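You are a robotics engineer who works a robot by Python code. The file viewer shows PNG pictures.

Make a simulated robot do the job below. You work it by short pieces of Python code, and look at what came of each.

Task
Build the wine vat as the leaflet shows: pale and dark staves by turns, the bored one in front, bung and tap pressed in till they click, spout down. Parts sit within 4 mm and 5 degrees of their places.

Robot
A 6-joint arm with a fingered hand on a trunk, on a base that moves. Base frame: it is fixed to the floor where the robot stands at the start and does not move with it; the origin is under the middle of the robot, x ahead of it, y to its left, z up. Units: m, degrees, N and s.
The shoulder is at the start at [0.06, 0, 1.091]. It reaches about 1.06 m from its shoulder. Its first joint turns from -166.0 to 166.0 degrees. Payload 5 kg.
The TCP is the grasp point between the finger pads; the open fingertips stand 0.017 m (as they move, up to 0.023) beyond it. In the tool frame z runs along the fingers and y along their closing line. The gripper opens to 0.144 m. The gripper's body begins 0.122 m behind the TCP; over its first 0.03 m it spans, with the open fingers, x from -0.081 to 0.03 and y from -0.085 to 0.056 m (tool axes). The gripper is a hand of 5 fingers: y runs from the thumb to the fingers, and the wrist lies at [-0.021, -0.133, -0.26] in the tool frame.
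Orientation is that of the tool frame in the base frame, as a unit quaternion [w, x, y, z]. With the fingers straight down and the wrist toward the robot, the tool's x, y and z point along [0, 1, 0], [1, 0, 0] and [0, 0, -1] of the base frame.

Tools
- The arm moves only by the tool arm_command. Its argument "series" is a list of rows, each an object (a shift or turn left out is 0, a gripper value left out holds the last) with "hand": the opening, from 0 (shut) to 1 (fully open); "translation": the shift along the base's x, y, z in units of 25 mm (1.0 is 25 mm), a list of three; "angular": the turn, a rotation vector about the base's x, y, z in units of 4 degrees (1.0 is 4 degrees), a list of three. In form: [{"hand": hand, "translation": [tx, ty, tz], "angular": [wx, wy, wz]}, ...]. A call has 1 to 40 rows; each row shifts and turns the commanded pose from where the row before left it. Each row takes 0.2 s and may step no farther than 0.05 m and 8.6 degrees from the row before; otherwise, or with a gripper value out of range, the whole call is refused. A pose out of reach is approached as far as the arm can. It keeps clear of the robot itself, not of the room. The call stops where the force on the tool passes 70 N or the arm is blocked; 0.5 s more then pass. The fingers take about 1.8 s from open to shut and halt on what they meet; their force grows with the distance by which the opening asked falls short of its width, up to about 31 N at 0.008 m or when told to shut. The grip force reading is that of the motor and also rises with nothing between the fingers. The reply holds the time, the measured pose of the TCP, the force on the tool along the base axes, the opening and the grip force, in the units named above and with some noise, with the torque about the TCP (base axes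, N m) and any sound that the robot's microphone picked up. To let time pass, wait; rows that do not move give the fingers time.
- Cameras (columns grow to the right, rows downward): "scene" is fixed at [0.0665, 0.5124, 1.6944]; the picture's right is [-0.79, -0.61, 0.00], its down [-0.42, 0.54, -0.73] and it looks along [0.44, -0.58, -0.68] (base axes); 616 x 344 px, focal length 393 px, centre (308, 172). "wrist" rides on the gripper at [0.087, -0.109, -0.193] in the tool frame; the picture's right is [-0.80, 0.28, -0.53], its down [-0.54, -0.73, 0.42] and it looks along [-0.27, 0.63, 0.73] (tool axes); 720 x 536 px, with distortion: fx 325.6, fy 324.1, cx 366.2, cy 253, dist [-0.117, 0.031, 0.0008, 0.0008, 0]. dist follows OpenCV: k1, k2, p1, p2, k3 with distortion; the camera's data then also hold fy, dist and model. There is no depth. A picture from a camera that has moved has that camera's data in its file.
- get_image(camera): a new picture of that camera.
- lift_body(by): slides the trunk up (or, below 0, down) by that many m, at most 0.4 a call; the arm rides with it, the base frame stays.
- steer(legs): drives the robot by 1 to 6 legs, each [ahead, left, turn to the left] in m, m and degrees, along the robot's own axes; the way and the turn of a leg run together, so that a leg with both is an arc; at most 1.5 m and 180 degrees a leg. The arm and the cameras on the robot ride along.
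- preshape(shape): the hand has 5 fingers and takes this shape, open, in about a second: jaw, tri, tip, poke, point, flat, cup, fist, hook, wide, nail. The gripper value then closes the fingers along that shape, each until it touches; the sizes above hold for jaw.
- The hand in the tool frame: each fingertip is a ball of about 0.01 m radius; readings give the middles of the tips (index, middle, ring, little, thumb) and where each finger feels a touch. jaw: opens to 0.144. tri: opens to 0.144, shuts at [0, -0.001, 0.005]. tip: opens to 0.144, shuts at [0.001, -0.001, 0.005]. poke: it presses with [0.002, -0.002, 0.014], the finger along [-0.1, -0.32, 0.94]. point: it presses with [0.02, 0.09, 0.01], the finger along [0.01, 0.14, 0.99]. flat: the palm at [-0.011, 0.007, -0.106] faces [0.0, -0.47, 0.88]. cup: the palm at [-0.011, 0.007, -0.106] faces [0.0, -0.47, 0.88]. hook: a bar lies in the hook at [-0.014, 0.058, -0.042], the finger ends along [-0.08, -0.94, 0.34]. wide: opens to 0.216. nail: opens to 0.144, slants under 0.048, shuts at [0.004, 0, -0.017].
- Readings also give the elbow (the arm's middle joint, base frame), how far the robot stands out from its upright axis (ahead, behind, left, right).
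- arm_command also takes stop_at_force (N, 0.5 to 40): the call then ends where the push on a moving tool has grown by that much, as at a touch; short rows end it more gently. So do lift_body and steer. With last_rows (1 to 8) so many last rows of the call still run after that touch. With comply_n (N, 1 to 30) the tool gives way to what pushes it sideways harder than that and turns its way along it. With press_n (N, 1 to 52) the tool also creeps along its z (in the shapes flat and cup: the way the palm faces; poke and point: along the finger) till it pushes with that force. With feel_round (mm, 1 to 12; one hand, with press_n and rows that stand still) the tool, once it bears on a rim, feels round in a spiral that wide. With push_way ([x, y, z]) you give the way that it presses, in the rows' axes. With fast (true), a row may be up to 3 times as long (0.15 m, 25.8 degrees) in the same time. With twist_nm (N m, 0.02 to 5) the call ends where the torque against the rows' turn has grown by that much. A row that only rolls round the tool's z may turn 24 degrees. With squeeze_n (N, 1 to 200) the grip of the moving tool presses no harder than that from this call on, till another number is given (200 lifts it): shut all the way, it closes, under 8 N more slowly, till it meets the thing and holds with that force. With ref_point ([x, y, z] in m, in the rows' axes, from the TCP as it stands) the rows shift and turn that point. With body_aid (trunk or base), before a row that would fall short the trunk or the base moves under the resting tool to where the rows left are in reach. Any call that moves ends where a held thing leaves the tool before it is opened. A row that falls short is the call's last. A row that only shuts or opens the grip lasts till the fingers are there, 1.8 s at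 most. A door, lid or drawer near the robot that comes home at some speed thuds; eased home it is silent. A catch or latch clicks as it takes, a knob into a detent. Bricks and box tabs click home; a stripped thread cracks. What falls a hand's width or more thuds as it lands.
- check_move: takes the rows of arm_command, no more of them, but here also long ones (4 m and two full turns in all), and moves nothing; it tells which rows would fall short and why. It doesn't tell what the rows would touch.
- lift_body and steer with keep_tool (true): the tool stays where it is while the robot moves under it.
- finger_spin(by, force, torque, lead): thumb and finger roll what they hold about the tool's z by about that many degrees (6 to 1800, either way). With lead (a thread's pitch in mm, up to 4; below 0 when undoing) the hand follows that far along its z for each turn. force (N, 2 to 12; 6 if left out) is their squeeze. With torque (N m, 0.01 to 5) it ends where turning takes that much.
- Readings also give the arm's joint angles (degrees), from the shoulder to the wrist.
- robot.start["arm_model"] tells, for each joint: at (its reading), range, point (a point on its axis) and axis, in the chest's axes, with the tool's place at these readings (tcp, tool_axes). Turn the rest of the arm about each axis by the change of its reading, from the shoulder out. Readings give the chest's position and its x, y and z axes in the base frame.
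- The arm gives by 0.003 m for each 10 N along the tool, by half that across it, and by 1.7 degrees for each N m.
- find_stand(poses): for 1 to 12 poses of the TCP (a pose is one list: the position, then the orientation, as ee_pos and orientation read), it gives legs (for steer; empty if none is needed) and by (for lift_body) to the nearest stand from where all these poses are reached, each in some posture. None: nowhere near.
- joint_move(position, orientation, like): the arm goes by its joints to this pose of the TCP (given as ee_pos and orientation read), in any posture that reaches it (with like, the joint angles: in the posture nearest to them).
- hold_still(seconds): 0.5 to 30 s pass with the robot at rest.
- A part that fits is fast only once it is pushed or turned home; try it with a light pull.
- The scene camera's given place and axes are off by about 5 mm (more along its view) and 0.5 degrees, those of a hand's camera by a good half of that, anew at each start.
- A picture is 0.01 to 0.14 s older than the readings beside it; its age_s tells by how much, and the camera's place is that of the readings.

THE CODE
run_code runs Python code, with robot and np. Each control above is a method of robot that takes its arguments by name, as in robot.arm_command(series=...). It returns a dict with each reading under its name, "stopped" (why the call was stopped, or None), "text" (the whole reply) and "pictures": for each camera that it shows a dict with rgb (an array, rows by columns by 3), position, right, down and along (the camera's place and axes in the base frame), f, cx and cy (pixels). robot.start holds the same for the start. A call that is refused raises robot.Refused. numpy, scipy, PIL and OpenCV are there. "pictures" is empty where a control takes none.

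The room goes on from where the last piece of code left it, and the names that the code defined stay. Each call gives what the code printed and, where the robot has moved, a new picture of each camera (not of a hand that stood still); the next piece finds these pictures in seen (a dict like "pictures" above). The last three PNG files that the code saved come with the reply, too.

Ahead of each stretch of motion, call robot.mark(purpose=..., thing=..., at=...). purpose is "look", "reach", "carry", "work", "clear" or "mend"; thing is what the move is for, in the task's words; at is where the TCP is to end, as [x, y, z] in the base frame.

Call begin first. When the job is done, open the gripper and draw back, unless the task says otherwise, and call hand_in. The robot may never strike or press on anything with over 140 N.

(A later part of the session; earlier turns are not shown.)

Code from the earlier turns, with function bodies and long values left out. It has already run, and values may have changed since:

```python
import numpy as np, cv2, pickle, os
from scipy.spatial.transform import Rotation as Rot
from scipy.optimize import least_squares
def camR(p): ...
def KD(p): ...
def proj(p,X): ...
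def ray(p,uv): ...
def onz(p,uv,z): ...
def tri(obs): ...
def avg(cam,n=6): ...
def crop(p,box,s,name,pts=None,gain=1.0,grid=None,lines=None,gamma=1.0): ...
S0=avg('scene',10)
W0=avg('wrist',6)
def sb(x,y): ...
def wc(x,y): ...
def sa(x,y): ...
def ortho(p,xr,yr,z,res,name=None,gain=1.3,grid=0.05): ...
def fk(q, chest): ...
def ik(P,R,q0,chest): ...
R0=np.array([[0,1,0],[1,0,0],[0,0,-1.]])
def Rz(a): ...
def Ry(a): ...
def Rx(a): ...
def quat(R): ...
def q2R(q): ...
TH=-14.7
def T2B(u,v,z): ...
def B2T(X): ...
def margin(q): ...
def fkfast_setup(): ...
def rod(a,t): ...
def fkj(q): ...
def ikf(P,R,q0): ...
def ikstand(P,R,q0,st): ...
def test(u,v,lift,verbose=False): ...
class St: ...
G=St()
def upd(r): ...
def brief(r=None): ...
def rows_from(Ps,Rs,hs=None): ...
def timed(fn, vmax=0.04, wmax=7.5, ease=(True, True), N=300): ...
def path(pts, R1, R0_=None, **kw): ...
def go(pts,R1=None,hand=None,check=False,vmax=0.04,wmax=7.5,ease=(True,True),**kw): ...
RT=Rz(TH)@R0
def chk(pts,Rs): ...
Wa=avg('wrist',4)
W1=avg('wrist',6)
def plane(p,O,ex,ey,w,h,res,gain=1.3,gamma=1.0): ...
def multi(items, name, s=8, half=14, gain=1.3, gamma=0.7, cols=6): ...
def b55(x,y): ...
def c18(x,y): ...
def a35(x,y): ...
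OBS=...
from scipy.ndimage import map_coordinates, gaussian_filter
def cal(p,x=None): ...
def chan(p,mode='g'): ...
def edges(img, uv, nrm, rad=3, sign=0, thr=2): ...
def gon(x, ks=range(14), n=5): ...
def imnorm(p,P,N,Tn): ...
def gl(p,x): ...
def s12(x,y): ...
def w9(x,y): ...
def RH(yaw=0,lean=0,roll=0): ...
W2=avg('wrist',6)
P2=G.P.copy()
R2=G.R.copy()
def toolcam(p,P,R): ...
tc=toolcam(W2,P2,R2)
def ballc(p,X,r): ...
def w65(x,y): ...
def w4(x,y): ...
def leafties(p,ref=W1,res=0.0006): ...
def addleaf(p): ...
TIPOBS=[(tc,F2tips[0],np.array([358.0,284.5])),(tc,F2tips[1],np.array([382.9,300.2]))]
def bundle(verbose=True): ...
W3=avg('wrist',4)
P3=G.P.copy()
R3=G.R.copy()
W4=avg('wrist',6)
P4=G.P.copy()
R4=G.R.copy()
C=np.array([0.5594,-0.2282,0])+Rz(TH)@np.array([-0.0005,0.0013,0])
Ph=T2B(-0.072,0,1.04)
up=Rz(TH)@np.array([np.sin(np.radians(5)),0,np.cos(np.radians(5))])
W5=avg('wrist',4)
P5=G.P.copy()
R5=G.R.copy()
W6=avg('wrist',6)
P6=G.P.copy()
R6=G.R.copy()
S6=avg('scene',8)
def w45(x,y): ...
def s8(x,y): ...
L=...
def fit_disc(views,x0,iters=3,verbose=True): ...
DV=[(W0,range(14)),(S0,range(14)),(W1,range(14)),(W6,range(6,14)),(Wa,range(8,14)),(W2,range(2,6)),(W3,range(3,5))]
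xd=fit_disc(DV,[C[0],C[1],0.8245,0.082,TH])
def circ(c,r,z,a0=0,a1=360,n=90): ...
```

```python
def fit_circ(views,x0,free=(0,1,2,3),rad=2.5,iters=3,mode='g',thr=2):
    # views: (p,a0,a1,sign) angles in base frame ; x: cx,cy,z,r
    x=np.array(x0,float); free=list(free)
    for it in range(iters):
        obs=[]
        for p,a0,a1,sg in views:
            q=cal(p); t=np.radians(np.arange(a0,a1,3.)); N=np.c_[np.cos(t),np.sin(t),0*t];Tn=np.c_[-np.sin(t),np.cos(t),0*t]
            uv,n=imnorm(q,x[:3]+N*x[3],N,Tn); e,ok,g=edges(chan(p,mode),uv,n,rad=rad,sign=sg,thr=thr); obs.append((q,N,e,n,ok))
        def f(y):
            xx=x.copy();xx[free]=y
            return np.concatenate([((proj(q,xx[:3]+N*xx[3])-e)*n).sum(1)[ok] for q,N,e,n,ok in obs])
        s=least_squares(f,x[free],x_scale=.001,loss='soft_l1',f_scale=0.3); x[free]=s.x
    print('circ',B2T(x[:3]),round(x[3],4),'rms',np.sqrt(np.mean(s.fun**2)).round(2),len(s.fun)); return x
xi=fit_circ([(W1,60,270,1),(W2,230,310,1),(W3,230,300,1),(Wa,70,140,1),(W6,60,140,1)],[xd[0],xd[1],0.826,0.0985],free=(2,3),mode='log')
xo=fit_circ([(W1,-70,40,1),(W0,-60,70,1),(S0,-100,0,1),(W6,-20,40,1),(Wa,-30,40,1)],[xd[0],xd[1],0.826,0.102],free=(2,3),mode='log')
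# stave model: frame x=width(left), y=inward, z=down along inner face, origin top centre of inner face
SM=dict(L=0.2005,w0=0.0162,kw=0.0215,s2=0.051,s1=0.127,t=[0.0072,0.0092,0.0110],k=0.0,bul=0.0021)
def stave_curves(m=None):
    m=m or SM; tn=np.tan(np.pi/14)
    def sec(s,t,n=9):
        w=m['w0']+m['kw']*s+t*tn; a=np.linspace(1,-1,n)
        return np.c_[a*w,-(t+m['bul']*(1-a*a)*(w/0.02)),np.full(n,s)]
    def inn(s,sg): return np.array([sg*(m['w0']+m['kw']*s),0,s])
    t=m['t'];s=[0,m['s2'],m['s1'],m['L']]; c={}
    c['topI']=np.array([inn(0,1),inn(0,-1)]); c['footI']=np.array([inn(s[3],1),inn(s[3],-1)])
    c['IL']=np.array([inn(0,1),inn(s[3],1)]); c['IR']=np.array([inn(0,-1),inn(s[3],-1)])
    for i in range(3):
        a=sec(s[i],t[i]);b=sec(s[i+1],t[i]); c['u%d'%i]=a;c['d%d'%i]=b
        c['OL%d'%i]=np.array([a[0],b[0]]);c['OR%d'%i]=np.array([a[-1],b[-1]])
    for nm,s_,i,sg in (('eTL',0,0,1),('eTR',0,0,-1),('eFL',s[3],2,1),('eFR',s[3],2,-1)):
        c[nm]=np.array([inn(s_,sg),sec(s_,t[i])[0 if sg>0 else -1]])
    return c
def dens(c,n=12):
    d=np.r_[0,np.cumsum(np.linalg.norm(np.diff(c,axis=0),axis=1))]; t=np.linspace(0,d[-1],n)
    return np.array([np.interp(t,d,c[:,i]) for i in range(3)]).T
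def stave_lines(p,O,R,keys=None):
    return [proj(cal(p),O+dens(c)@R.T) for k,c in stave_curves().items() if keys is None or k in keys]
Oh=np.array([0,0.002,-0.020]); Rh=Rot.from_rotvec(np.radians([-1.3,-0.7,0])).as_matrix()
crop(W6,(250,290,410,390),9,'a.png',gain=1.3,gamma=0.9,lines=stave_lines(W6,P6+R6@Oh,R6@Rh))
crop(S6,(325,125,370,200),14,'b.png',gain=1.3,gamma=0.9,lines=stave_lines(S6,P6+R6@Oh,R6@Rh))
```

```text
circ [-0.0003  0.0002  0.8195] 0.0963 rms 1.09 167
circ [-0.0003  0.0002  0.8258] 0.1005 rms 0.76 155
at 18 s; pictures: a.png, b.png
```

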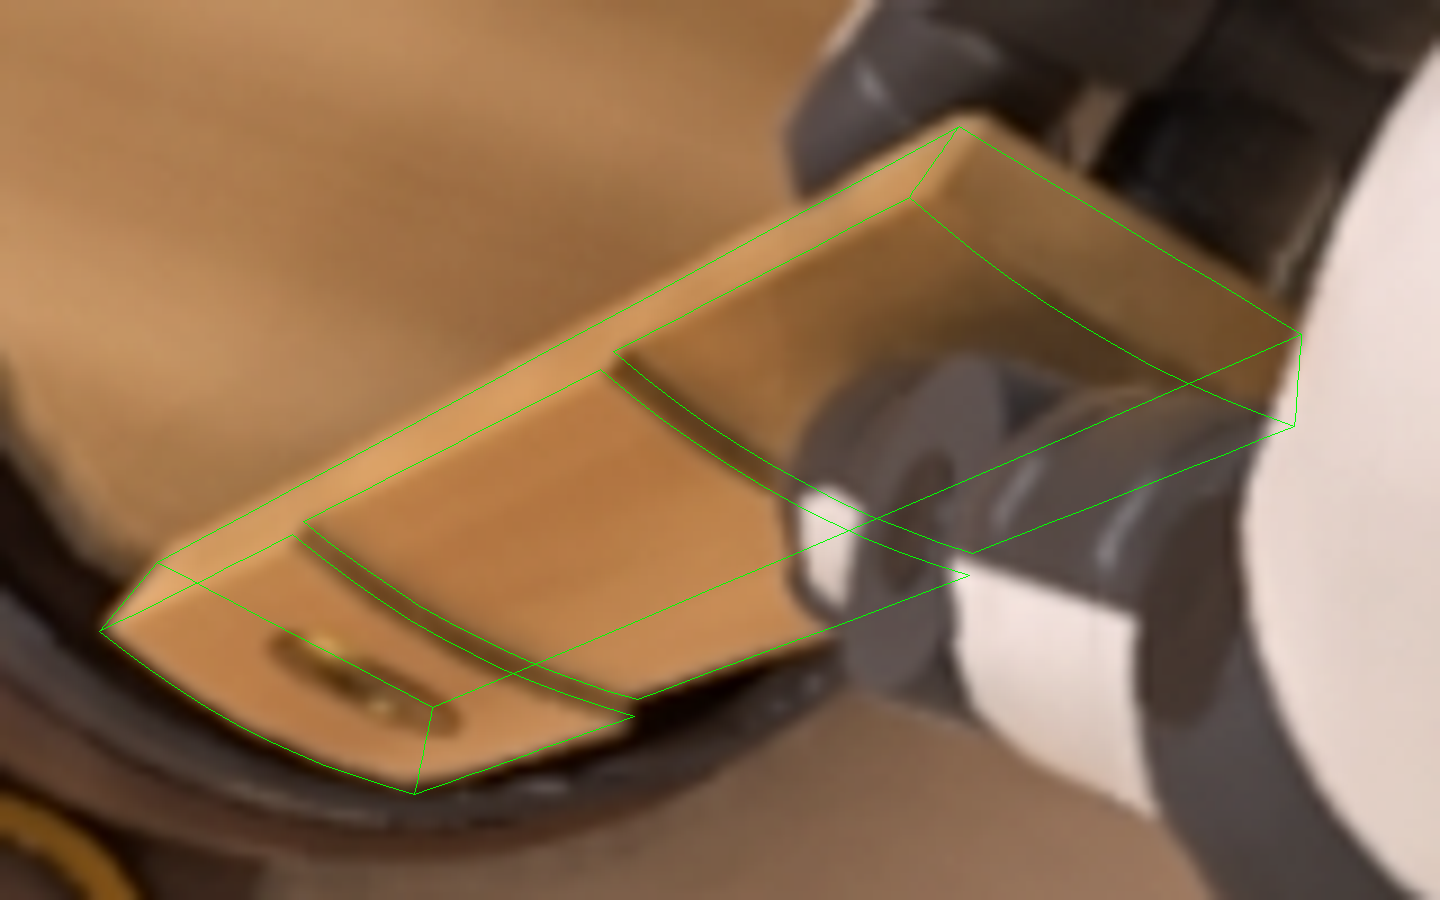

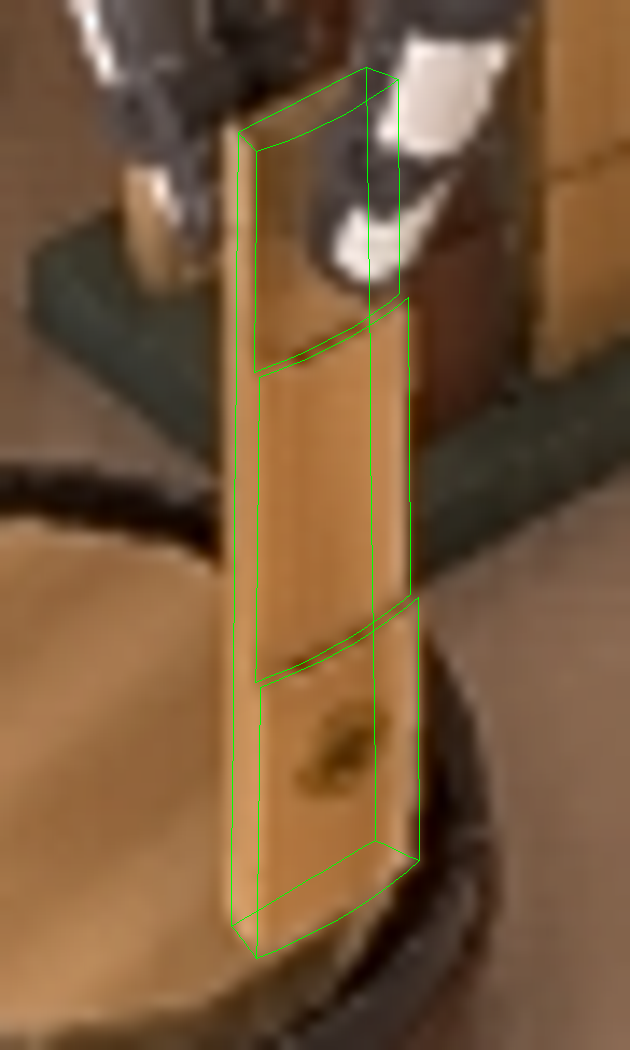

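```python
from scipy.ndimage import spline_filter
def pre(p):
    if 'sp' not in p: p['sp']=[spline_filter(np.sqrt(p['rgb'][...,c].astype(float)+10)*20,order=3) for c in range(3)]
    return p['sp']
def edges3(p,uv,nrm,rad=3,sign=0,thr=2,bias=0.0):
    t=np.arange(-rad-1,rad+1.01,0.25); tg=np.c_[-nrm[:,1],nrm[:,0]]; gs=[]
    for img in pre(p):
        pr=0
        for o in (-1,0,1):
            U=uv[:,0,None]+nrm[:,0,None]*t+o*tg[:,0,None]; Vv=uv[:,1,None]+nrm[:,1,None]*t+o*tg[:,1,None]
            pr=pr+map_coordinates(img,[Vv,U],order=3,mode='nearest',prefilter=False)/3
        gs.append(pr[:,4:]-pr[:,:-4])
    gs=np.array(gs); tt=t[2:-2]
    g=np.sqrt((gs**2).mean(0)) if sign==0 else gs.mean(0)*sign
    i=np.clip(g.argmax(1),1,len(tt)-2); r=np.arange(len(uv))
    y0,y1,y2=g[r,i-1],g[r,i],g[r,i+1]
    d=tt[i]+0.25*np.clip(0.5*(y0-y2)/(y0-2*y1+y2-1e-9),-1,1)
    H,W=p['rgb'].shape[:2]
    ok=(y1>thr)&(np.abs(d)<rad)&(uv[:,0]>4)&(uv[:,0]<W-5)&(uv[:,1]>4)&(uv[:,1]<H-5)
    return uv+nrm*d[:,None],ok,y1
def samp(cs,key,a,b,n):
    c=cs[key]; t=np.linspace(a,b,n); s=np.linspace(0,1,len(c))
    f=lambda t:np.array([np.interp(t,s,c[:,i]) for i in range(3)]).T
    P=f(t); Tn=f(np.clip(t+0.01,0,1))-f(np.clip(t-0.01,0,1)); return P,Tn/np.linalg.norm(Tn,axis=1)[:,None]
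HANDE=[('topI',0.08,0.6,6,0),('IL',0.17,0.9,12,0),('d0',0.06,0.3,3,-1),('u1',0.06,0.3,3,1),('d1',0.08,0.85,7,-1),('u2',0.08,0.85,7,1),('d2',0.08,0.92,8,0),('OR2',0.15,0.85,5,0),('OR1',0.6,0.92,4,0),('eFL',0.3,0.8,2,0)]
SCE=[('IL',0.2,0.95,12,0),('OR1',0.1,0.9,6,0),('OR2',0.1,0.9,6,0),('d2',0.1,0.9,5,0)]
def fit_stave(views,O,R,prior=None,shape=False,rads=(3,2,1.5),m=None):
    # views: (p,edge list,weight) ; O,R stave pose in base ; prior(O,R)->residuals
    m=dict(m or SM); x=np.zeros(6+(9 if shape else 0)); 
    def mk(x):
        mm=dict(m)
        if shape:
            for i,k in enumerate(('L','w0','s2','s1','bul')): mm[k]=m[k]+x[6+i]
            mm['kw']=m['kw']+x[11]*5; mm['t']=list(np.array(m['t'])+x[12:15])
        return O+x[:3],R@Rot.from_rotvec(x[3:6]*5).as_matrix(),mm
    for rad in rads:
        o,r,mm=mk(x); cs=stave_curves(mm); obs=[]
        for p,E,wt in views:
            q=cal(p)
            for key,a,b,n,sg in E:
                P,Tn=samp(cs,key,a,b,n); uv,nn=imnorm(q,o+P@r.T,np.tile(-r[:,1],(n,1)),Tn@r.T)
                e,ok,g=edges3(p,uv,nn,rad=rad,sign=sg,thr=3); obs.append((q,key,a,b,n,e,nn,ok,wt))
        def f(x):
            o,r,mm=mk(x); cs=stave_curves(mm)
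            res=[wt*((proj(q,o+samp(cs,key,a,b,n)[0]@r.T)-e)*nn).sum(1)[ok] for q,key,a,b,n,e,nn,ok,wt in obs]
            if prior: res.append(prior(o,r))
            if shape: res.append(x[6:]/0.002)
            return np.concatenate(res)
        s=least_squares(f,x,x_scale=.001,loss='soft_l1',f_scale=0.5,max_nfev=12); x=s.x
    o,r,mm=mk(x); return o,r,mm,float(np.sqrt(np.mean(s.fun**2))),len(s.fun)
def handprior(P,R,tips,z0=-0.020,sz=0.001):
    tips=np.array(tips)
    def pr(o,r):
        ot=R.T@(o-P); rt=R.T@r
        d=(tips[:2]-ot)@rt[:,1]
        return np.r_[(d.mean()-0.0072)/0.001,(d[0]-d[1])/0.0007,(ot[2]-z0)/sz]
    return pr
T6=G.r['fingertips']; print(T6)
o,r,mm,rms,n=fit_stave([(W6,HANDE,1),(S6,SCE,1)],P6+R6@Oh,R6@Rh,prior=handprior(P6,R6,T6,sz=0.003),shape=True)
print(R6.T@(o-P6),np.degrees(Rot.from_matrix(R6.T@r).as_rotvec()),mm,rms,n)
# neighbours in the rack
RKE=[('topI',0.1,0.9,7,0),('d0',0.1,0.9,6,-1),('u1',0.1,0.9,6,1),('d1',0.1,0.9,6,-1),('u2',0.1,0.9,6,1),('OR0',0.15,0.85,4,0),('OR1',0.15,0.85,5,0),('OL0',0.15,0.85,4,0),('OL1',0.15,0.85,5,0),('OL2',0.15,0.55,3,0),('OR2',0.15,0.55,3,0)]
o1,r1,m1,rms,n=fit_stave([(W2,RKE,1),(W3,RKE[:5]+RKE[7:],1),(W0,RKE[:1]+RKE[7:],1),(W5,RKE,1)],T2B(0.0905,-0.2438,0.967),RH(0,7),shape=True,m=mm)
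print(B2T(o1),np.degrees(Rot.from_matrix(RT.T@r1).as_rotvec()),m1,rms,n)
SMold=SM; SM=mm
crop(W6,(250,290,410,390),9,'a.png',gain=1.3,gamma=0.9,lines=stave_lines(W6,o,r))
SM=m1
crop(W3,(210,240,340,360),8,'b.png',gain=1.3,gamma=0.9,lines=stave_lines(W3,o1,r1))
SM=mm
```

```text
[[0.0122, 0.0089, 0.006], [-0.0121, 0.0081, 0.0051], [-0.0354, -0.0058, -0.0932], [-0.0532, -0.0082, -0.0996], [0.0005, -0.0185, 0.0038]]
[-0.0001  0.0023 -0.0223] [-1.7938 -0.5219  0.7071] {'L': np.float64(0.20096943044644033), 'w0': np.float64(0.016653465240870777), 'kw': np.float64(0.015410993483510268), 's2': np.float64(0.05177721675915352), 's1': np.float64(0.12818224392530708), 't': [np.float64(0.007630849716786446), np.float64(0.010550126792230633), np.float64(0.01337048728087186)], 'k': 0.0, 'bul': np.float64(0.0023743793924062883)} 0.40144784637051173 97
[ 0.09   -0.2445  0.9676] [4.8665 0.2106 0.2471] {'L': np.float64(0.2009685224726783), 'w0': np.float64(0.01686842669836681), 'kw': np.float64(0.011851439213300438), 's2': np.float64(0.05097764421871144), 's1': np.float64(0.1266216027906244), 't': [np.float64(0.0076650183703617135), np.float64(0.010629912883450906), np.float64(0.013322944241805496)], 'k': 0.0, 'bul': np.float64(0.0021969488851696166)} 0.5010025046232872 176
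at 18 s; pictures: a.png, b.png
```

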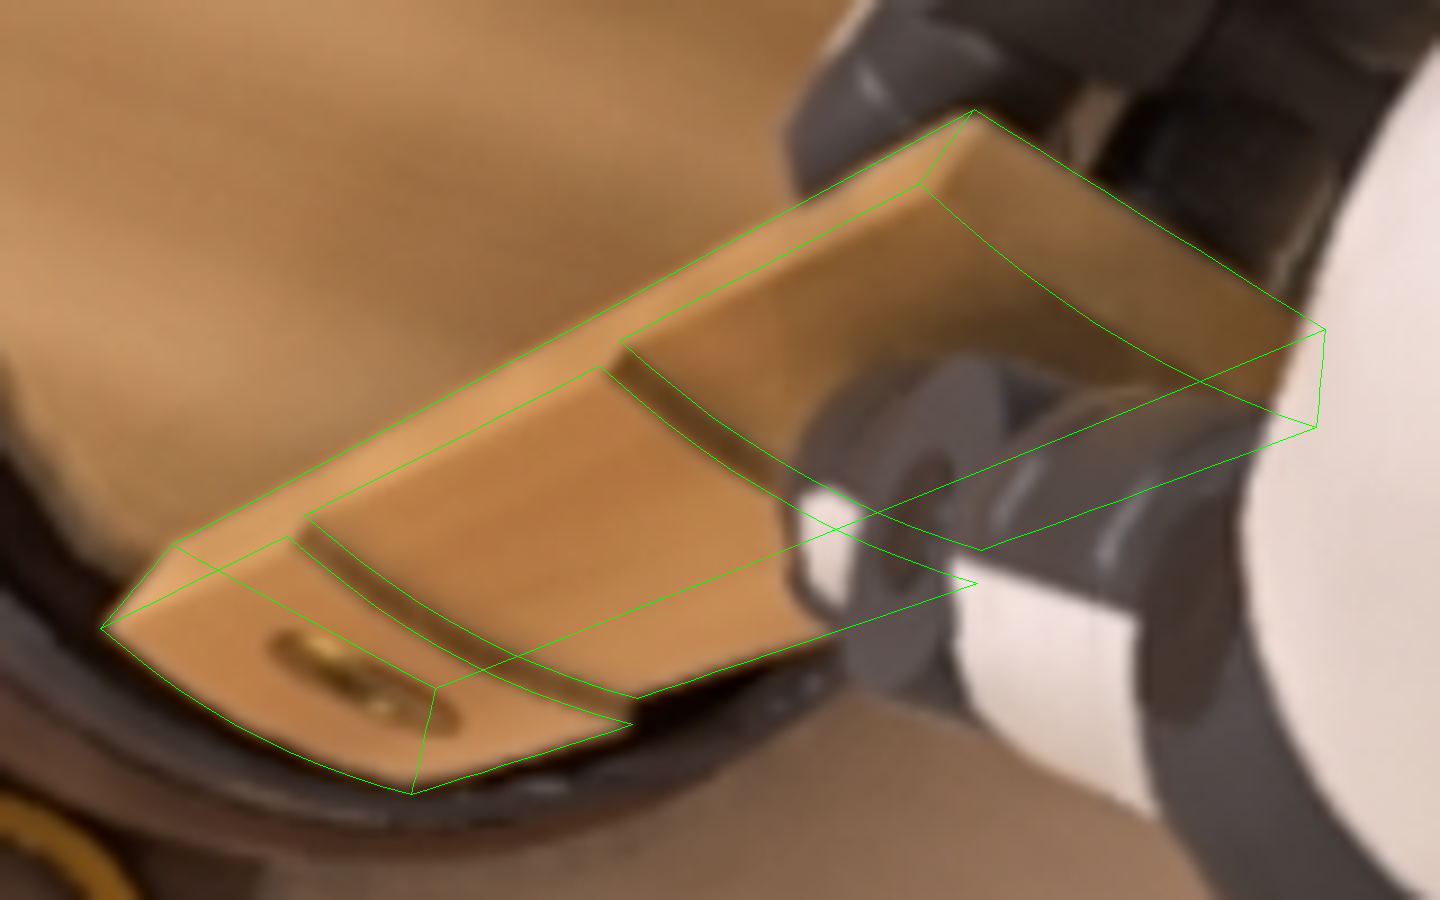

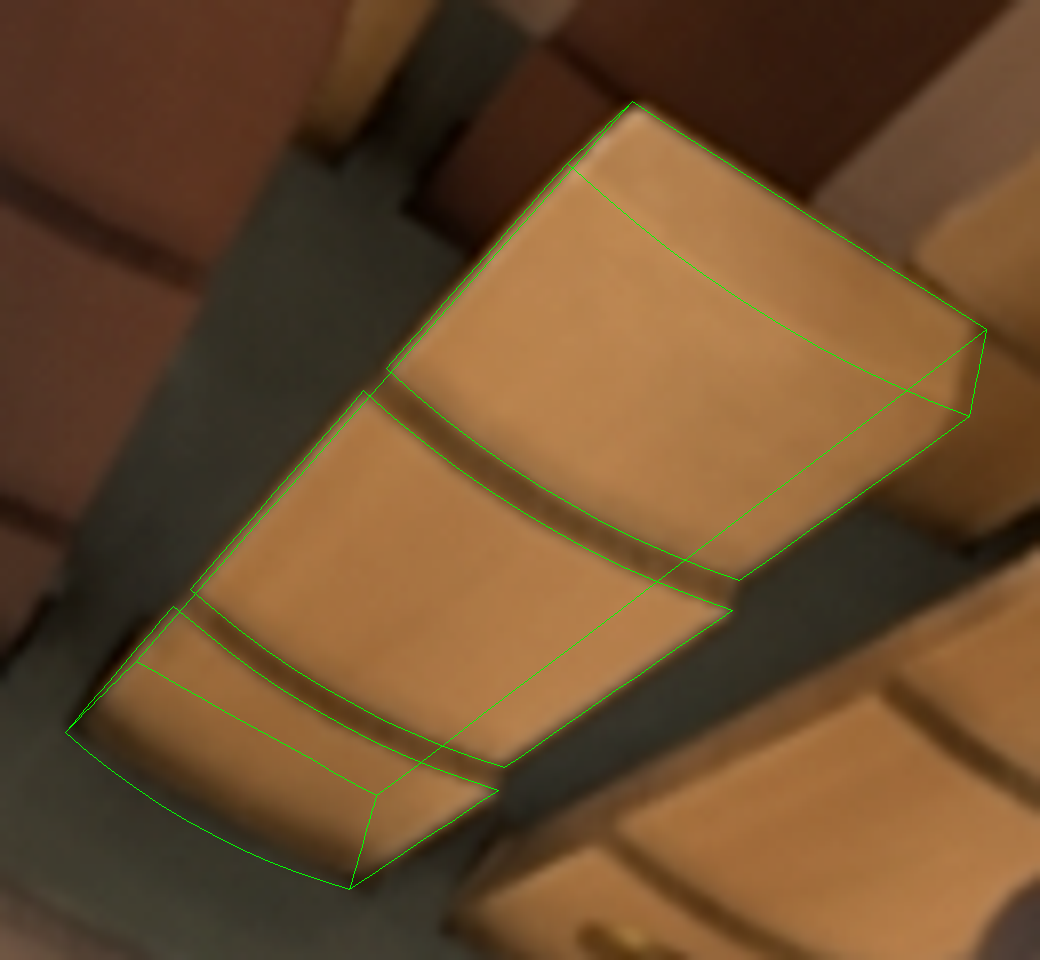

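```python
def pre(p):
    if 'sp2' not in p: p['sp2']=[spline_filter(p['rgb'][...,c].astype(float),order=3) for c in range(3)]
    return p['sp2']
o,r,mm,rms,n=fit_stave([(W6,HANDE,1),(S6,SCE,1)],o,r,prior=handprior(P6,R6,T6,sz=0.003),shape=True)
print(R6.T@(o-P6),np.degrees(Rot.from_matrix(R6.T@r).as_rotvec()),{k:np.round(v,4) for k,v in mm.items()},rms,n)
SM=mm
G.Ot=R6.T@(o-P6); G.Rt=R6.T@r
CV=np.array([xd[0],xd[1],0]); THV=-14.9; ZD=0.828; AP=0.0810
def RV(k,lean=0,roll=0): return Rz(THV+k*360/14)@Ry(lean)@Rx(roll)@R0
def vat_pose(k,dz,dr=0,lean=3.5,dv=0):
    R=RV(k,lean); Q=Rz(THV+k*360/14)
    M=CV+Q@np.array([-(AP+0.0007+dr),dv,ZD])
    foot=M-R[:,2]*dz/np.cos(np.radians(lean))
    return foot-R[:,2]*SM['L'],R
def tcp_for(O,R):
    Rt=R@G.Rt.T; return O-Rt@G.Ot,Rt
def in_vat(k,o,r,cv=None):
    cv=CV if cv is None else cv
    Q=Rz(THV+k*360/14); foot=o+r[:,2]*SM['L']; M=foot-r[:,2]*(ZD-foot[2])/-r[2,2]
    a=Q.T@(M-cv); e=np.degrees(Rot.from_matrix(Q.T@r@R0.T).as_rotvec())
    return dict(gap=round((-a[0]-AP)*1e3,2),side=round(a[1]*1e3,2),footz=round((foot[2]-ZD)*1e3,1),roll=round(e[0],2),lean=round(e[1],2),yaw=round(e[2],2))
print(in_vat(0,o,r))
Pt,Rt=tcp_for(*vat_pose(0,0.006))
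go([Pt],Rt,vmax=0.015)
def fit_disc_xy(p,ks):
    x=np.array([CV[0],CV[1],ZD,AP,THV]); q=cal(p)
    for rad in (2.5,1.5):
        P,N,Tn=gon(x,ks); uv,n=imnorm(q,P,N,Tn); e,ok,g=edges3(p,uv,n,rad=rad,sign=-1,thr=6)
        s=least_squares(lambda y:np.r_[((proj(q,gon(np.r_[y,x[2:]],ks)[0])-e)*n).sum(1)[ok],(y-CV[:2])/0.003],x[:2],x_scale=.001,loss='soft_l1',f_scale=0.3); x[:2]=s.x
    return x,float(np.sqrt(np.mean(s.fun**2))),int(ok.sum())
W7=avg('wrist',5); S7=avg('scene',6)
o,r,_,rms,n=fit_stave([(W7,HANDE,1)],G.P+G.R@G.Ot,G.R@G.Rt,prior=handprior(G.P,G.R,G.r['fingertips'],z0=G.Ot[2],sz=0.0005))
x,rms2,n2=fit_disc_xy(W7,range(6,14)); print(rms,n,'disc',(x[:2]-CV[:2])*1e3,rms2,n2)
print(in_vat(0,o,r),in_vat(0,o,r,np.r_[x[:2],0]))
crop(W7,(225,300,345,400),11,'a.png',gain=1.3,gamma=0.6,lines=stave_lines(W7,o,r,('footI','d2','eFL','eFR'))+gl(cal(W7),x))
crop(S7,(320,165,370,215),16,'b.png',gain=1.3,gamma=0.7)
```

```text
[-0.0002  0.0023 -0.0221] [-1.9963 -0.5101  0.8078] {'L': np.float64(0.2014), 'w0': np.float64(0.0167), 'kw': np.float64(0.0126), 's2': np.float64(0.052), 's1': np.float64(0.1289), 't': array([0.0077, 0.0108, 0.0138]), 'k': np.float64(0.0), 'bul': np.float64(0.0023)} 0.3493271535286961 98
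{'gap': np.float64(4.07), 'side': np.float64(-3.55), 'footz': np.float64(29.8), 'roll': np.float64(-0.46), 'lean': np.float64(4.15), 'yaw': np.float64(-1.02)}
t 19.4 stop None P [0.4902, -0.206, 1.0148] T [-0.0721  0.0026  1.0148] F [-0.6, -0.2, -0.5] M [-0.01, -0.02, -0.03] w 0.0067 ff 20.1 q [-6.5, -19.8, 0.0, 136.7, -28.9, 40.0, 23.3]
    {'touch': [[0.012, 0.0027, 0.0058], [-0.0118, 0.0024, 0.0054], None, None, [0.0008, -0.0086, 0.0031]], "joints allow a turn about the tool's z of": [210.0, 0.0]}
   err mm [2.2 1.3 1.5] deg [-0.22 -0.25 -0.04] rows 4
0.19361753086279723 60 disc [-0.45   -0.5727] 0.4501636197438085 35
{'gap': np.float64(-0.49), 'side': np.float64(-0.37), 'footz': np.float64(7.7), 'roll': np.float64(-0.28), 'lean': np.float64(3.22), 'yaw': np.float64(-0.31)} {'gap': np.float64(-0.77), 'side': np.float64(0.3), 'footz': np.float64(7.7), 'roll': np.float64(-0.28), 'lean': np.float64(3.22), 'yaw': np.float64(-0.31)}
at 19 s; pictures: scene, wrist, a.png, b.png
```

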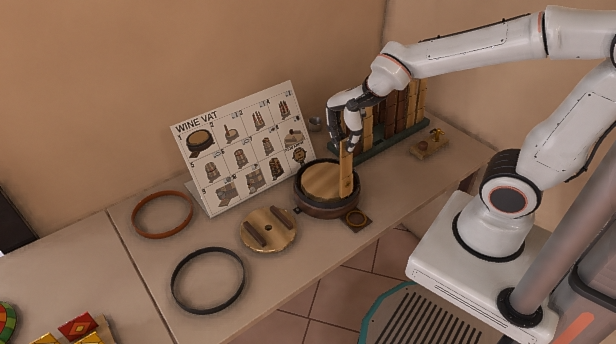

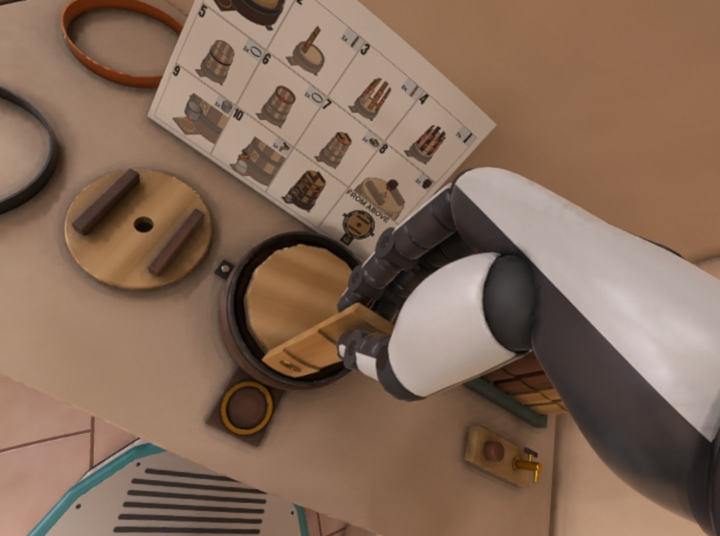

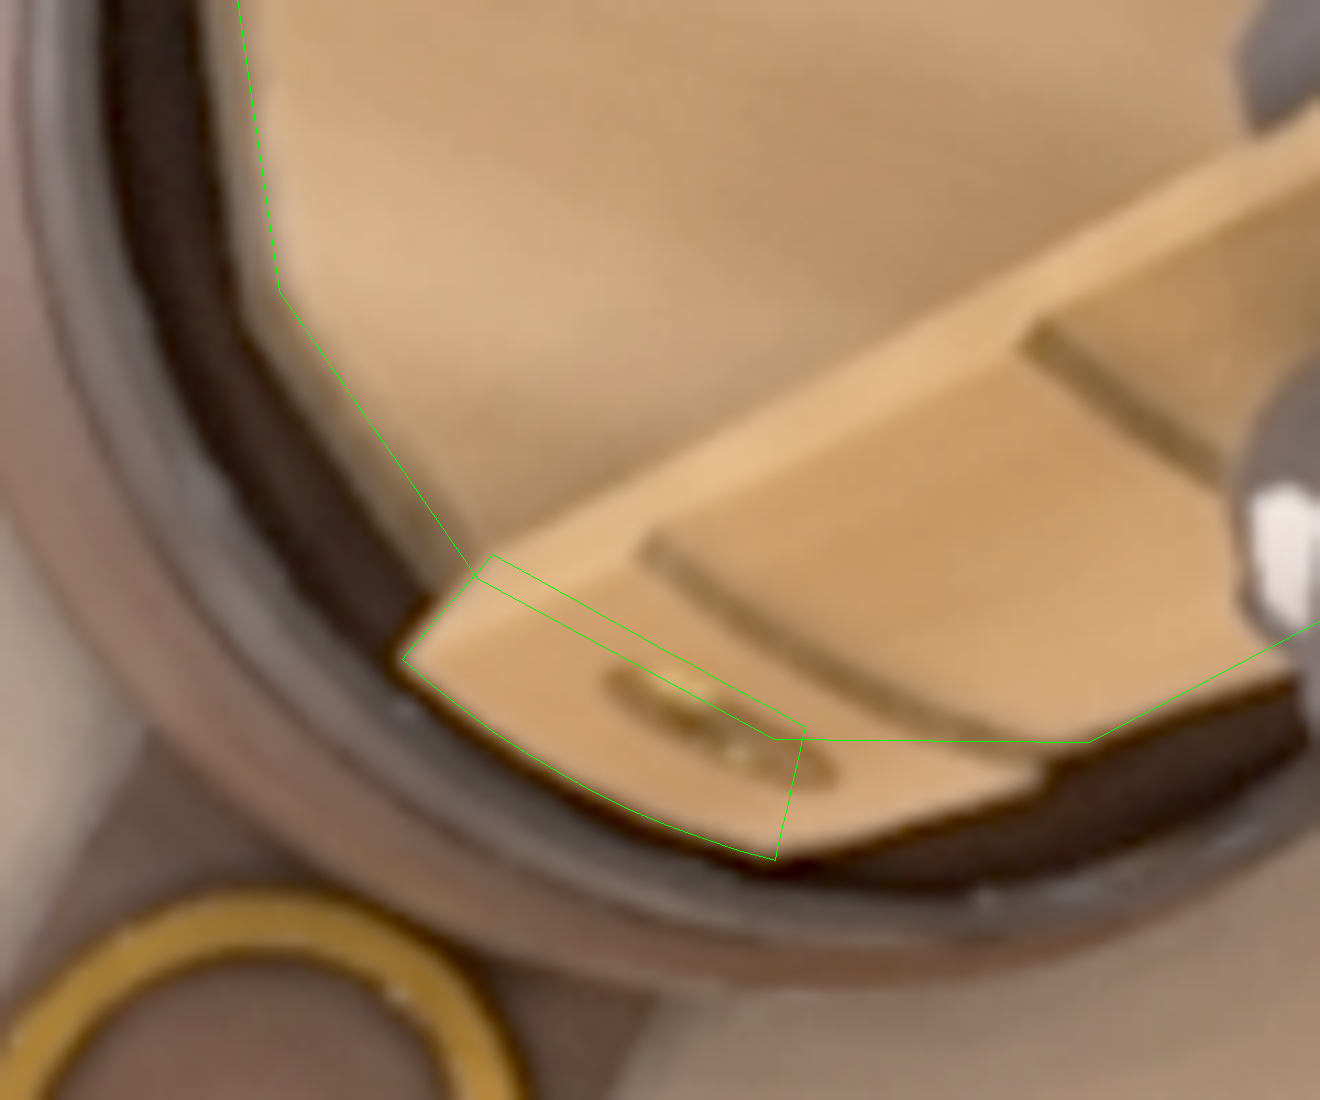

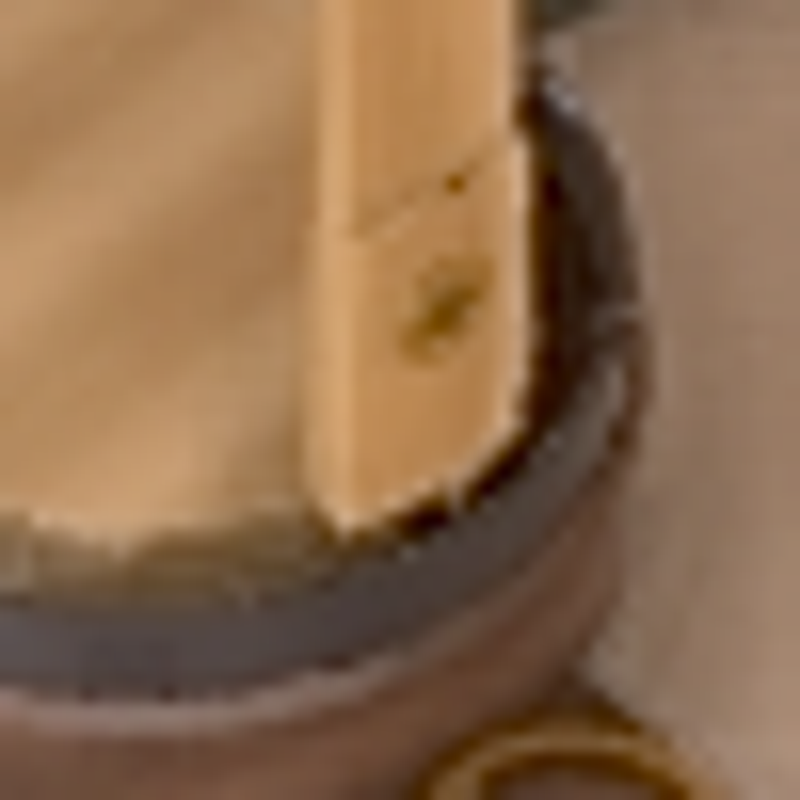

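```python
ms=[toolcam(W2,P2,R2),toolcam(W3,P3,R3),toolcam(W4,P4,R4),toolcam(W5,P5,R5),toolcam(W6,P6,R6),toolcam(W7,G.P,G.R)]
for m in ms: print(m['position']*1e3,np.degrees(Rot.from_matrix(camR(m)@camR(ms[0]).T).as_rotvec()))
for z in (0.822,0.826,0.828):
    for vw in ([(W7,110,150,1)],[(W7,195,215,1)],[(W1,70,260,1)],[(W2,235,290,1)],[(Wa,70,130,1)]):
        fit_circ(vw,[xd[0],xd[1],z,0.0975],free=(3,),mode='log',rad=2)
```

```text
[  86.4981 -110.6319 -193.4383] [0. 0. 0.]
[  86.2273 -110.7815 -193.2547] [-0.1081 -0.1102  0.0762]
[  85.7441 -110.3847 -193.601 ] [-0.0399  0.0265 -0.1406]
[  85.4449 -108.3358 -193.653 ] [-0.0217  0.0855 -0.0622]
[  85.2917 -107.5343 -195.5909] [-0.0505  0.1511  0.0324]
[  84.6094 -107.9552 -194.6113] [ 0.1201  0.0103 -0.0603]
circ [-0.0003  0.0002  0.822 ] 0.0954 rms 0.26 14
circ [-0.0003  0.0002  0.822 ] 0.0973 rms 0.35 7
circ [-0.0003  0.0002  0.822 ] 0.0958 rms 0.74 58
circ [-0.0003  0.0002  0.822 ] 0.0982 rms 0.18 19
circ [-0.0003  0.0002  0.822 ] 0.0961 rms 0.22 20
circ [-0.0003  0.0002  0.826 ] 0.0962 rms 0.28 14
circ [-0.0003  0.0002  0.826 ] 0.0969 rms 0.48 7
circ [-0.0003  0.0002  0.826 ] 0.0964 rms 0.86 61
circ [-0.0003  0.0002  0.826 ] 0.0992 rms 0.22 19
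circ [-0.0003  0.0002  0.826 ] 0.0981 rms 0.14 20
circ [-0.0003  0.0002  0.828 ] 0.0967 rms 0.29 14
circ [-0.0003  0.0002  0.828 ] 0.0967 rms 0.55 7
circ [-0.0003  0.0002  0.828 ] 0.0967 rms 0.77 59
numpy/_core/fromnumeric.py:3860: RuntimeWarning: Mean of empty slice.
  return _methods._mean(a, axis=axis, dtype=dtype,
numpy/_core/_methods.py:144: RuntimeWarning: invalid value encountered in scalar divide
  ret = ret.dtype.type(ret / rcount)
circ [-0.0003  0.0002  0.828 ] 0.0975 rms nan 0
circ [-0.0003  0.0002  0.828 ] 0.0991 rms 0.2 20
at 19 s; pictures: none, as the robot has not moved
```

```python
MP=np.array([0.0867,-0.1091,-0.1933]); MR=Rot.from_matrix([camR(m) for m in ms]).mean().as_matrix()
def pose_pic(p):
    R=camR(p).T@MR; return np.array(p['position'])-R@MP,R
def upd(r):
    G.r=r
    p=r['pictures'].get('wrist') or robot.get_image(camera='wrist')['pictures']['wrist']
    G.P,G.R=pose_pic(p); return r
def brief(r=None):
    r=r or G.r
    print('t',r['clock'],'stop',r['stopped'],'T',B2T(G.P).round(4),'F',r['contact_force'],r.get('mean force',''),'M',r['ft_torque'],'w',r['gripper_width'],'ff',r['finger_force'],'q',[round(a) for a in r['joint angles']])
    ex={k:v for k,v in r.items() if k not in ('stopped','text','clock','ee_pos','orientation','contact_force','ft_torque','gripper_width','finger_force','shape','fingertips','joint angles','elbow','trunk travel left (down, up)','robot x, y, heading','stands out','chest position','chest axes','pictures','arm_model','touch','mean force',"joints allow a turn about the tool's z of")}
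    if ex: print('   ',ex)
for p,nm in ((W2,'2'),(W3,'3'),(W4,'4'),(W5,'5'),(W6,'6'),(W7,'7')): print(nm,pose_pic(p)[0])
print('target7',Pt)
G.P,G.R=pose_pic(W7)
tcn=dict(tc); tcn['position']=MP; tcn['right'],tcn['down'],tcn['along']=MR
TIPOBS=[(tcn,a[1],a[2]) for a in TIPOBS]
addleaf(W7); XB=bundle()
xd=fit_disc(DV+[(W7,range(6,14))],xd); CV=np.array([xd[0],xd[1],0]); ZD=xd[2]; AP=xd[3]
P6,R6=pose_pic(W6)
o,r,mm,rms,n=fit_stave([(W6,HANDE,1),(S6,SCE,1)],P6+R6@G.Ot,R6@G.Rt,prior=handprior(P6,R6,T6,sz=0.003),shape=True); SM=mm
G.Ot=R6.T@(o-P6); G.Rt=R6.T@r; print(G.Ot,np.degrees(Rot.from_matrix(G.Rt).as_rotvec()),{k:np.round(v,4) for k,v in mm.items()},rms)
o,r,_,rms,n=fit_stave([(W7,HANDE,1)],G.P+G.R@G.Ot,G.R@G.Rt,prior=handprior(G.P,G.R,G.r['fingertips'],z0=G.Ot[2],sz=0.0005))
x,rms2,n2=fit_disc_xy(W7,range(6,14)); print(rms,n,'disc',(x[:2]-CV[:2])*1e3,rms2,n2)
print(in_vat(0,o,r),in_vat(0,o,r,np.r_[x[:2],0]))
```

```text
2 [ 0.5721 -0.5422  1.0122]
3 [ 0.5635 -0.5384  0.9478]
4 [ 0.5635 -0.5384  0.9479]
5 [ 0.5683 -0.5398  0.9882]
6 [ 0.4894 -0.2107  1.0388]
7 [ 0.4904 -0.2085  1.0159]
target7 [ 0.488  -0.2073  1.0133]
w [-0.4642 -0.258   0.7362] [ 0.1479  0.0519 -0.0092] sd [0.7279 0.7568 2.4135] [0.123  0.132  0.1086]
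s [1.4643 0.7115 0.4088] [ 0.1426  0.061  -0.1731]
stand [ 0.3411 -1.0875 -0.6939] rms 0.2952119807791888
disc [-0.0013 -0.0007  0.8276] [  0.0809 -15.1426] rms 0.5982983200430514 [0.04, 0.07, 0.11, -0.12, -0.6, -0.33, 0.39, 0.17]
[-0.0005  0.0003 -0.0182] [-2.0632 -0.5411  0.8435] {'L': np.float64(0.2016), 'w0': np.float64(0.0169), 'kw': np.float64(0.0115), 's2': np.float64(0.0519), 's1': np.float64(0.1292), 't': array([0.0077, 0.0108, 0.0139]), 'k': np.float64(0.0), 'bul': np.float64(0.0022)} 0.2527302566194897
0.20784301837065638 60 disc [-0.4011 -0.3034] 0.45185185261848276 35
{'gap': np.float64(-0.89), 'side': np.float64(-0.65), 'footz': np.float64(5.1), 'roll': np.float64(-0.16), 'lean': np.float64(3.39), 'yaw': np.float64(-0.26)} {'gap': np.float64(-1.2), 'side': np.float64(-0.26), 'footz': np.float64(5.1), 'roll': np.float64(-0.16), 'lean': np.float64(3.39), 'yaw': np.float64(-0.26)}
at 19 s; pictures: none, as the robot has not moved
```

```python
Q=Rz(THV); d=Q@np.array([-0.0009,0.0003,0]); ax=RV(0,3.5)[:,2]
def tr(v): return [float(a) for a in np.array(v)/0.025]
rows=[{'translation':tr(d+ax*0.001)},{'translation':tr(ax*0.002)}]+[{'translation':tr(ax*0.003)} for _ in range(11)]
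P0=G.P.copy()
upd(robot.arm_command(series=rows,stop_at_force=3)); brief(); print(Q.T@(G.P-P0))
def look_hand(k,ks,show=True,n=4):
    W=avg('wrist',n); G.P,G.R=pose_pic(W)
    o,r,_,rms,n=fit_stave([(W,HANDE,1)],G.P+G.R@G.Ot,G.R@G.Rt,prior=handprior(G.P,G.R,G.r['fingertips'],z0=G.Ot[2],sz=0.0005))
    x,rms2,n2=fit_disc_xy(W,ks); print('fit',round(rms,2),n,'disc',(x[:2]-CV[:2])*1e3,round(rms2,2),n2)
    print({a:float(b) for a,b in in_vat(k,o,r,np.r_[x[:2],0]).items()})
    if show: crop(W,(225,280,385,400),7,'a.png',gain=1.3,gamma=0.6,lines=stave_lines(W,o,r,('footI','d2','eFL','eFR','IL','topI'))+gl(cal(W),x))
    return W,o,r,x
W8,o,r,x=look_hand(0,range(6,14))
S8=avg('scene',4); crop(S8,(310,130,380,215),10,'b.png',gain=1.3,gamma=0.7)
```

```text
t 22.6 stop stopped in row 13: the force on the tool changed by as much as was asked; the commanded pose now lies on the row's line, as far along as the tool got T [-0.0752  0.0002  0.9852] F [0.7, 0.2, 1.1]  M [-0.03, -0.02, -0.01] w 0.0066 ff 20.1 q [-7, -18, 0, 140, -30, 35, 28]
    {'stopped in row 13': "the force on the tool changed by as much as was asked; the commanded pose now lies on the row's line, as far along as the tool got"}
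[-0.0039 -0.     -0.0307]
fit 0.29 56 disc [-2.5226  0.022 ] 0.44 34
{'gap': -2.68, 'side': -0.55, 'footz': -25.6, 'roll': -0.41, 'lean': 2.84, 'yaw': -0.58}
at 23 s; pictures: scene, wrist, a.png, b.png
```

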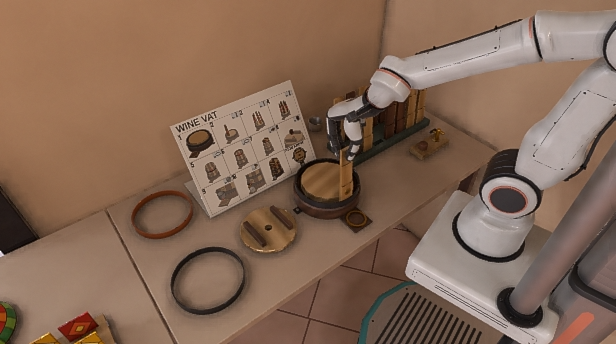

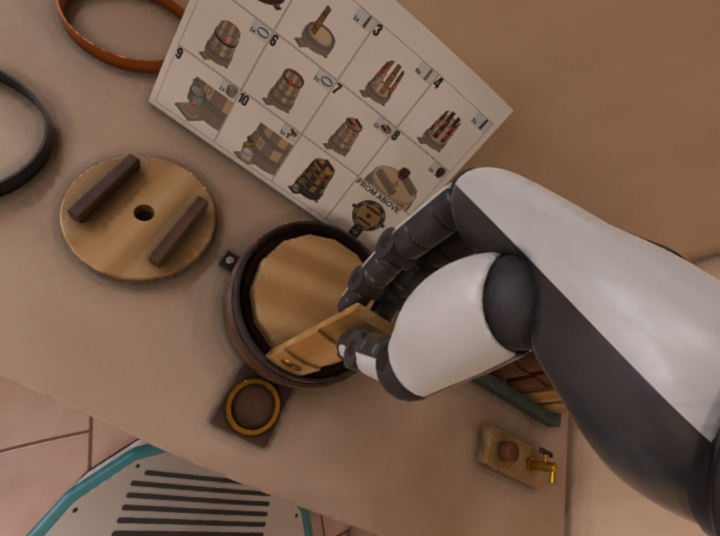

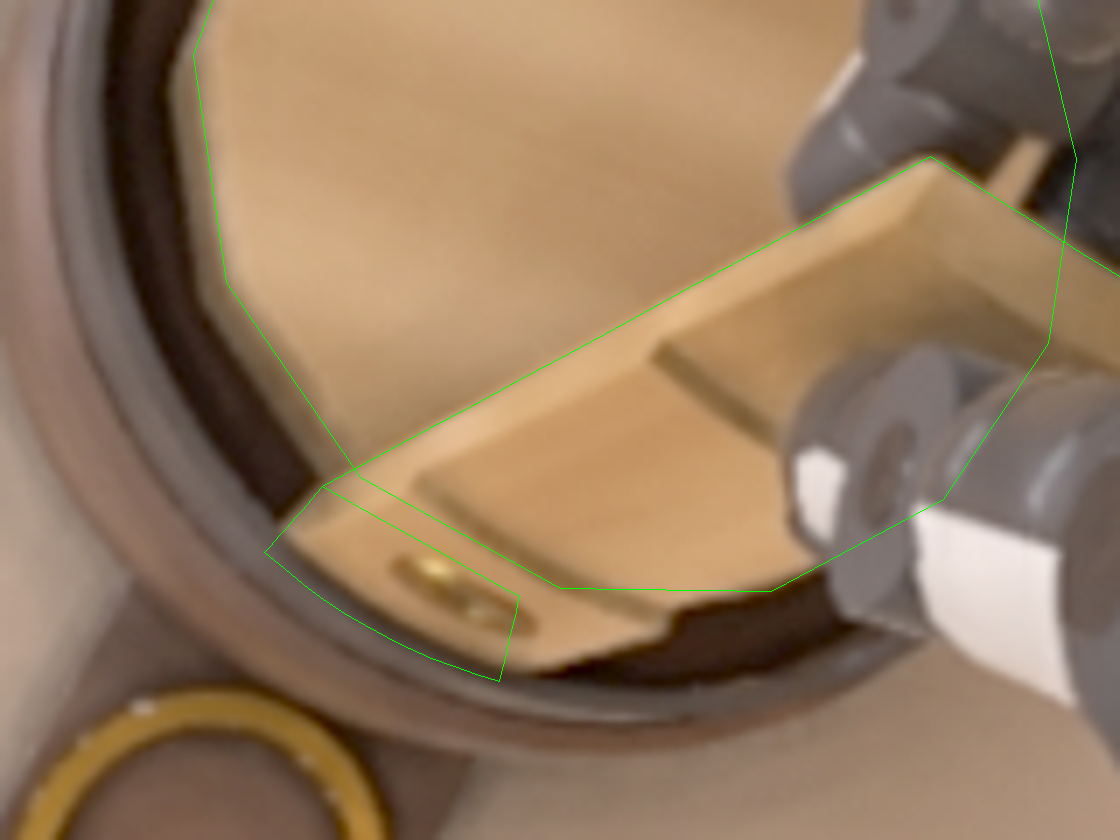

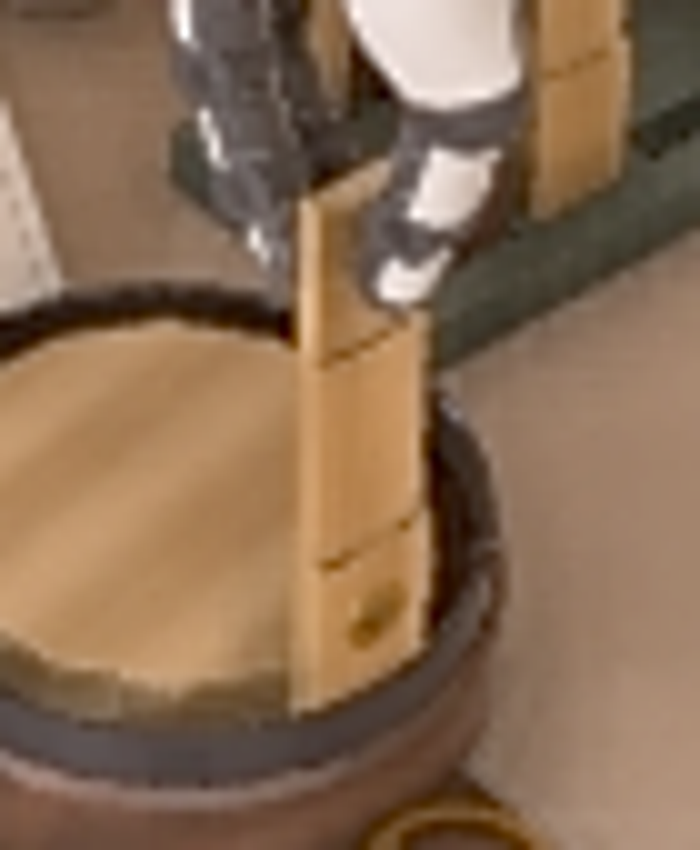

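```python
for i in range(5):
    r_=robot.hold_still(seconds=0.5); W=robot.get_image(camera='wrist')['pictures']['wrist']
    P,R=pose_pic(W); x,rms2,n2=fit_disc_xy(W,range(6,14))
    print(r_['clock'],np.array(r_['ee_pos'])*1e3,(P*1e3).round(1),np.degrees(Rot.from_matrix(R@G.R.T).as_rotvec()).round(2),'disc',((x[:2]-CV[:2])*1e3).round(2),r_['mean force'],r_['chest position'],r_['joint angles'])
```

```text
23.1 [ 486.6 -207.1  986.4] [ 486.5 -207.4  985.3] [-0.    0.01 -0.  ] disc [-2.58  0.02] [0.36, -0.1, 0.75] [0.0207, -0.2402, 1.0908] [-6.8, -18.0, 0.0, 139.7, -30.4, 34.7, 28.4]
23.6 [ 486.6 -207.1  986.4] [ 486.5 -207.4  985.3] [ 0.    0.01 -0.01] disc [-2.58 -0.03] [0.56, -0.23, 0.27] [0.0207, -0.2402, 1.0908] [-6.8, -18.0, 0.0, 139.7, -30.4, 34.7, 28.4]
24.1 [ 486.6 -207.1  986.4] [ 486.5 -207.4  985.3] [ 0.    0.01 -0.01] disc [-2.6   0.08] [0.66, -0.46, 0.62] [0.0207, -0.2402, 1.0908] [-6.8, -18.0, 0.0, 139.7, -30.4, 34.7, 28.4]
24.6 [ 486.6 -207.1  986.4] [ 486.5 -207.4  985.3] [ 0.    0.01 -0.01] disc [-2.61  0.06] [0.19, -0.43, 0.36] [0.0207, -0.2402, 1.0908] [-6.8, -18.0, 0.0, 139.7, -30.4, 34.7, 28.4]
25.1 [ 486.6 -207.1  986.4] [ 486.5 -207.4  985.3] [ 0.    0.01 -0.01] disc [-2.59 -0.04] [0.1, 0.13, 0.22] [0.0207, -0.2402, 1.0908] [-6.8, -18.0, 0.0, 139.7, -30.4, 34.7, 28.4]
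at 25 s; pictures: scene, wrist
```

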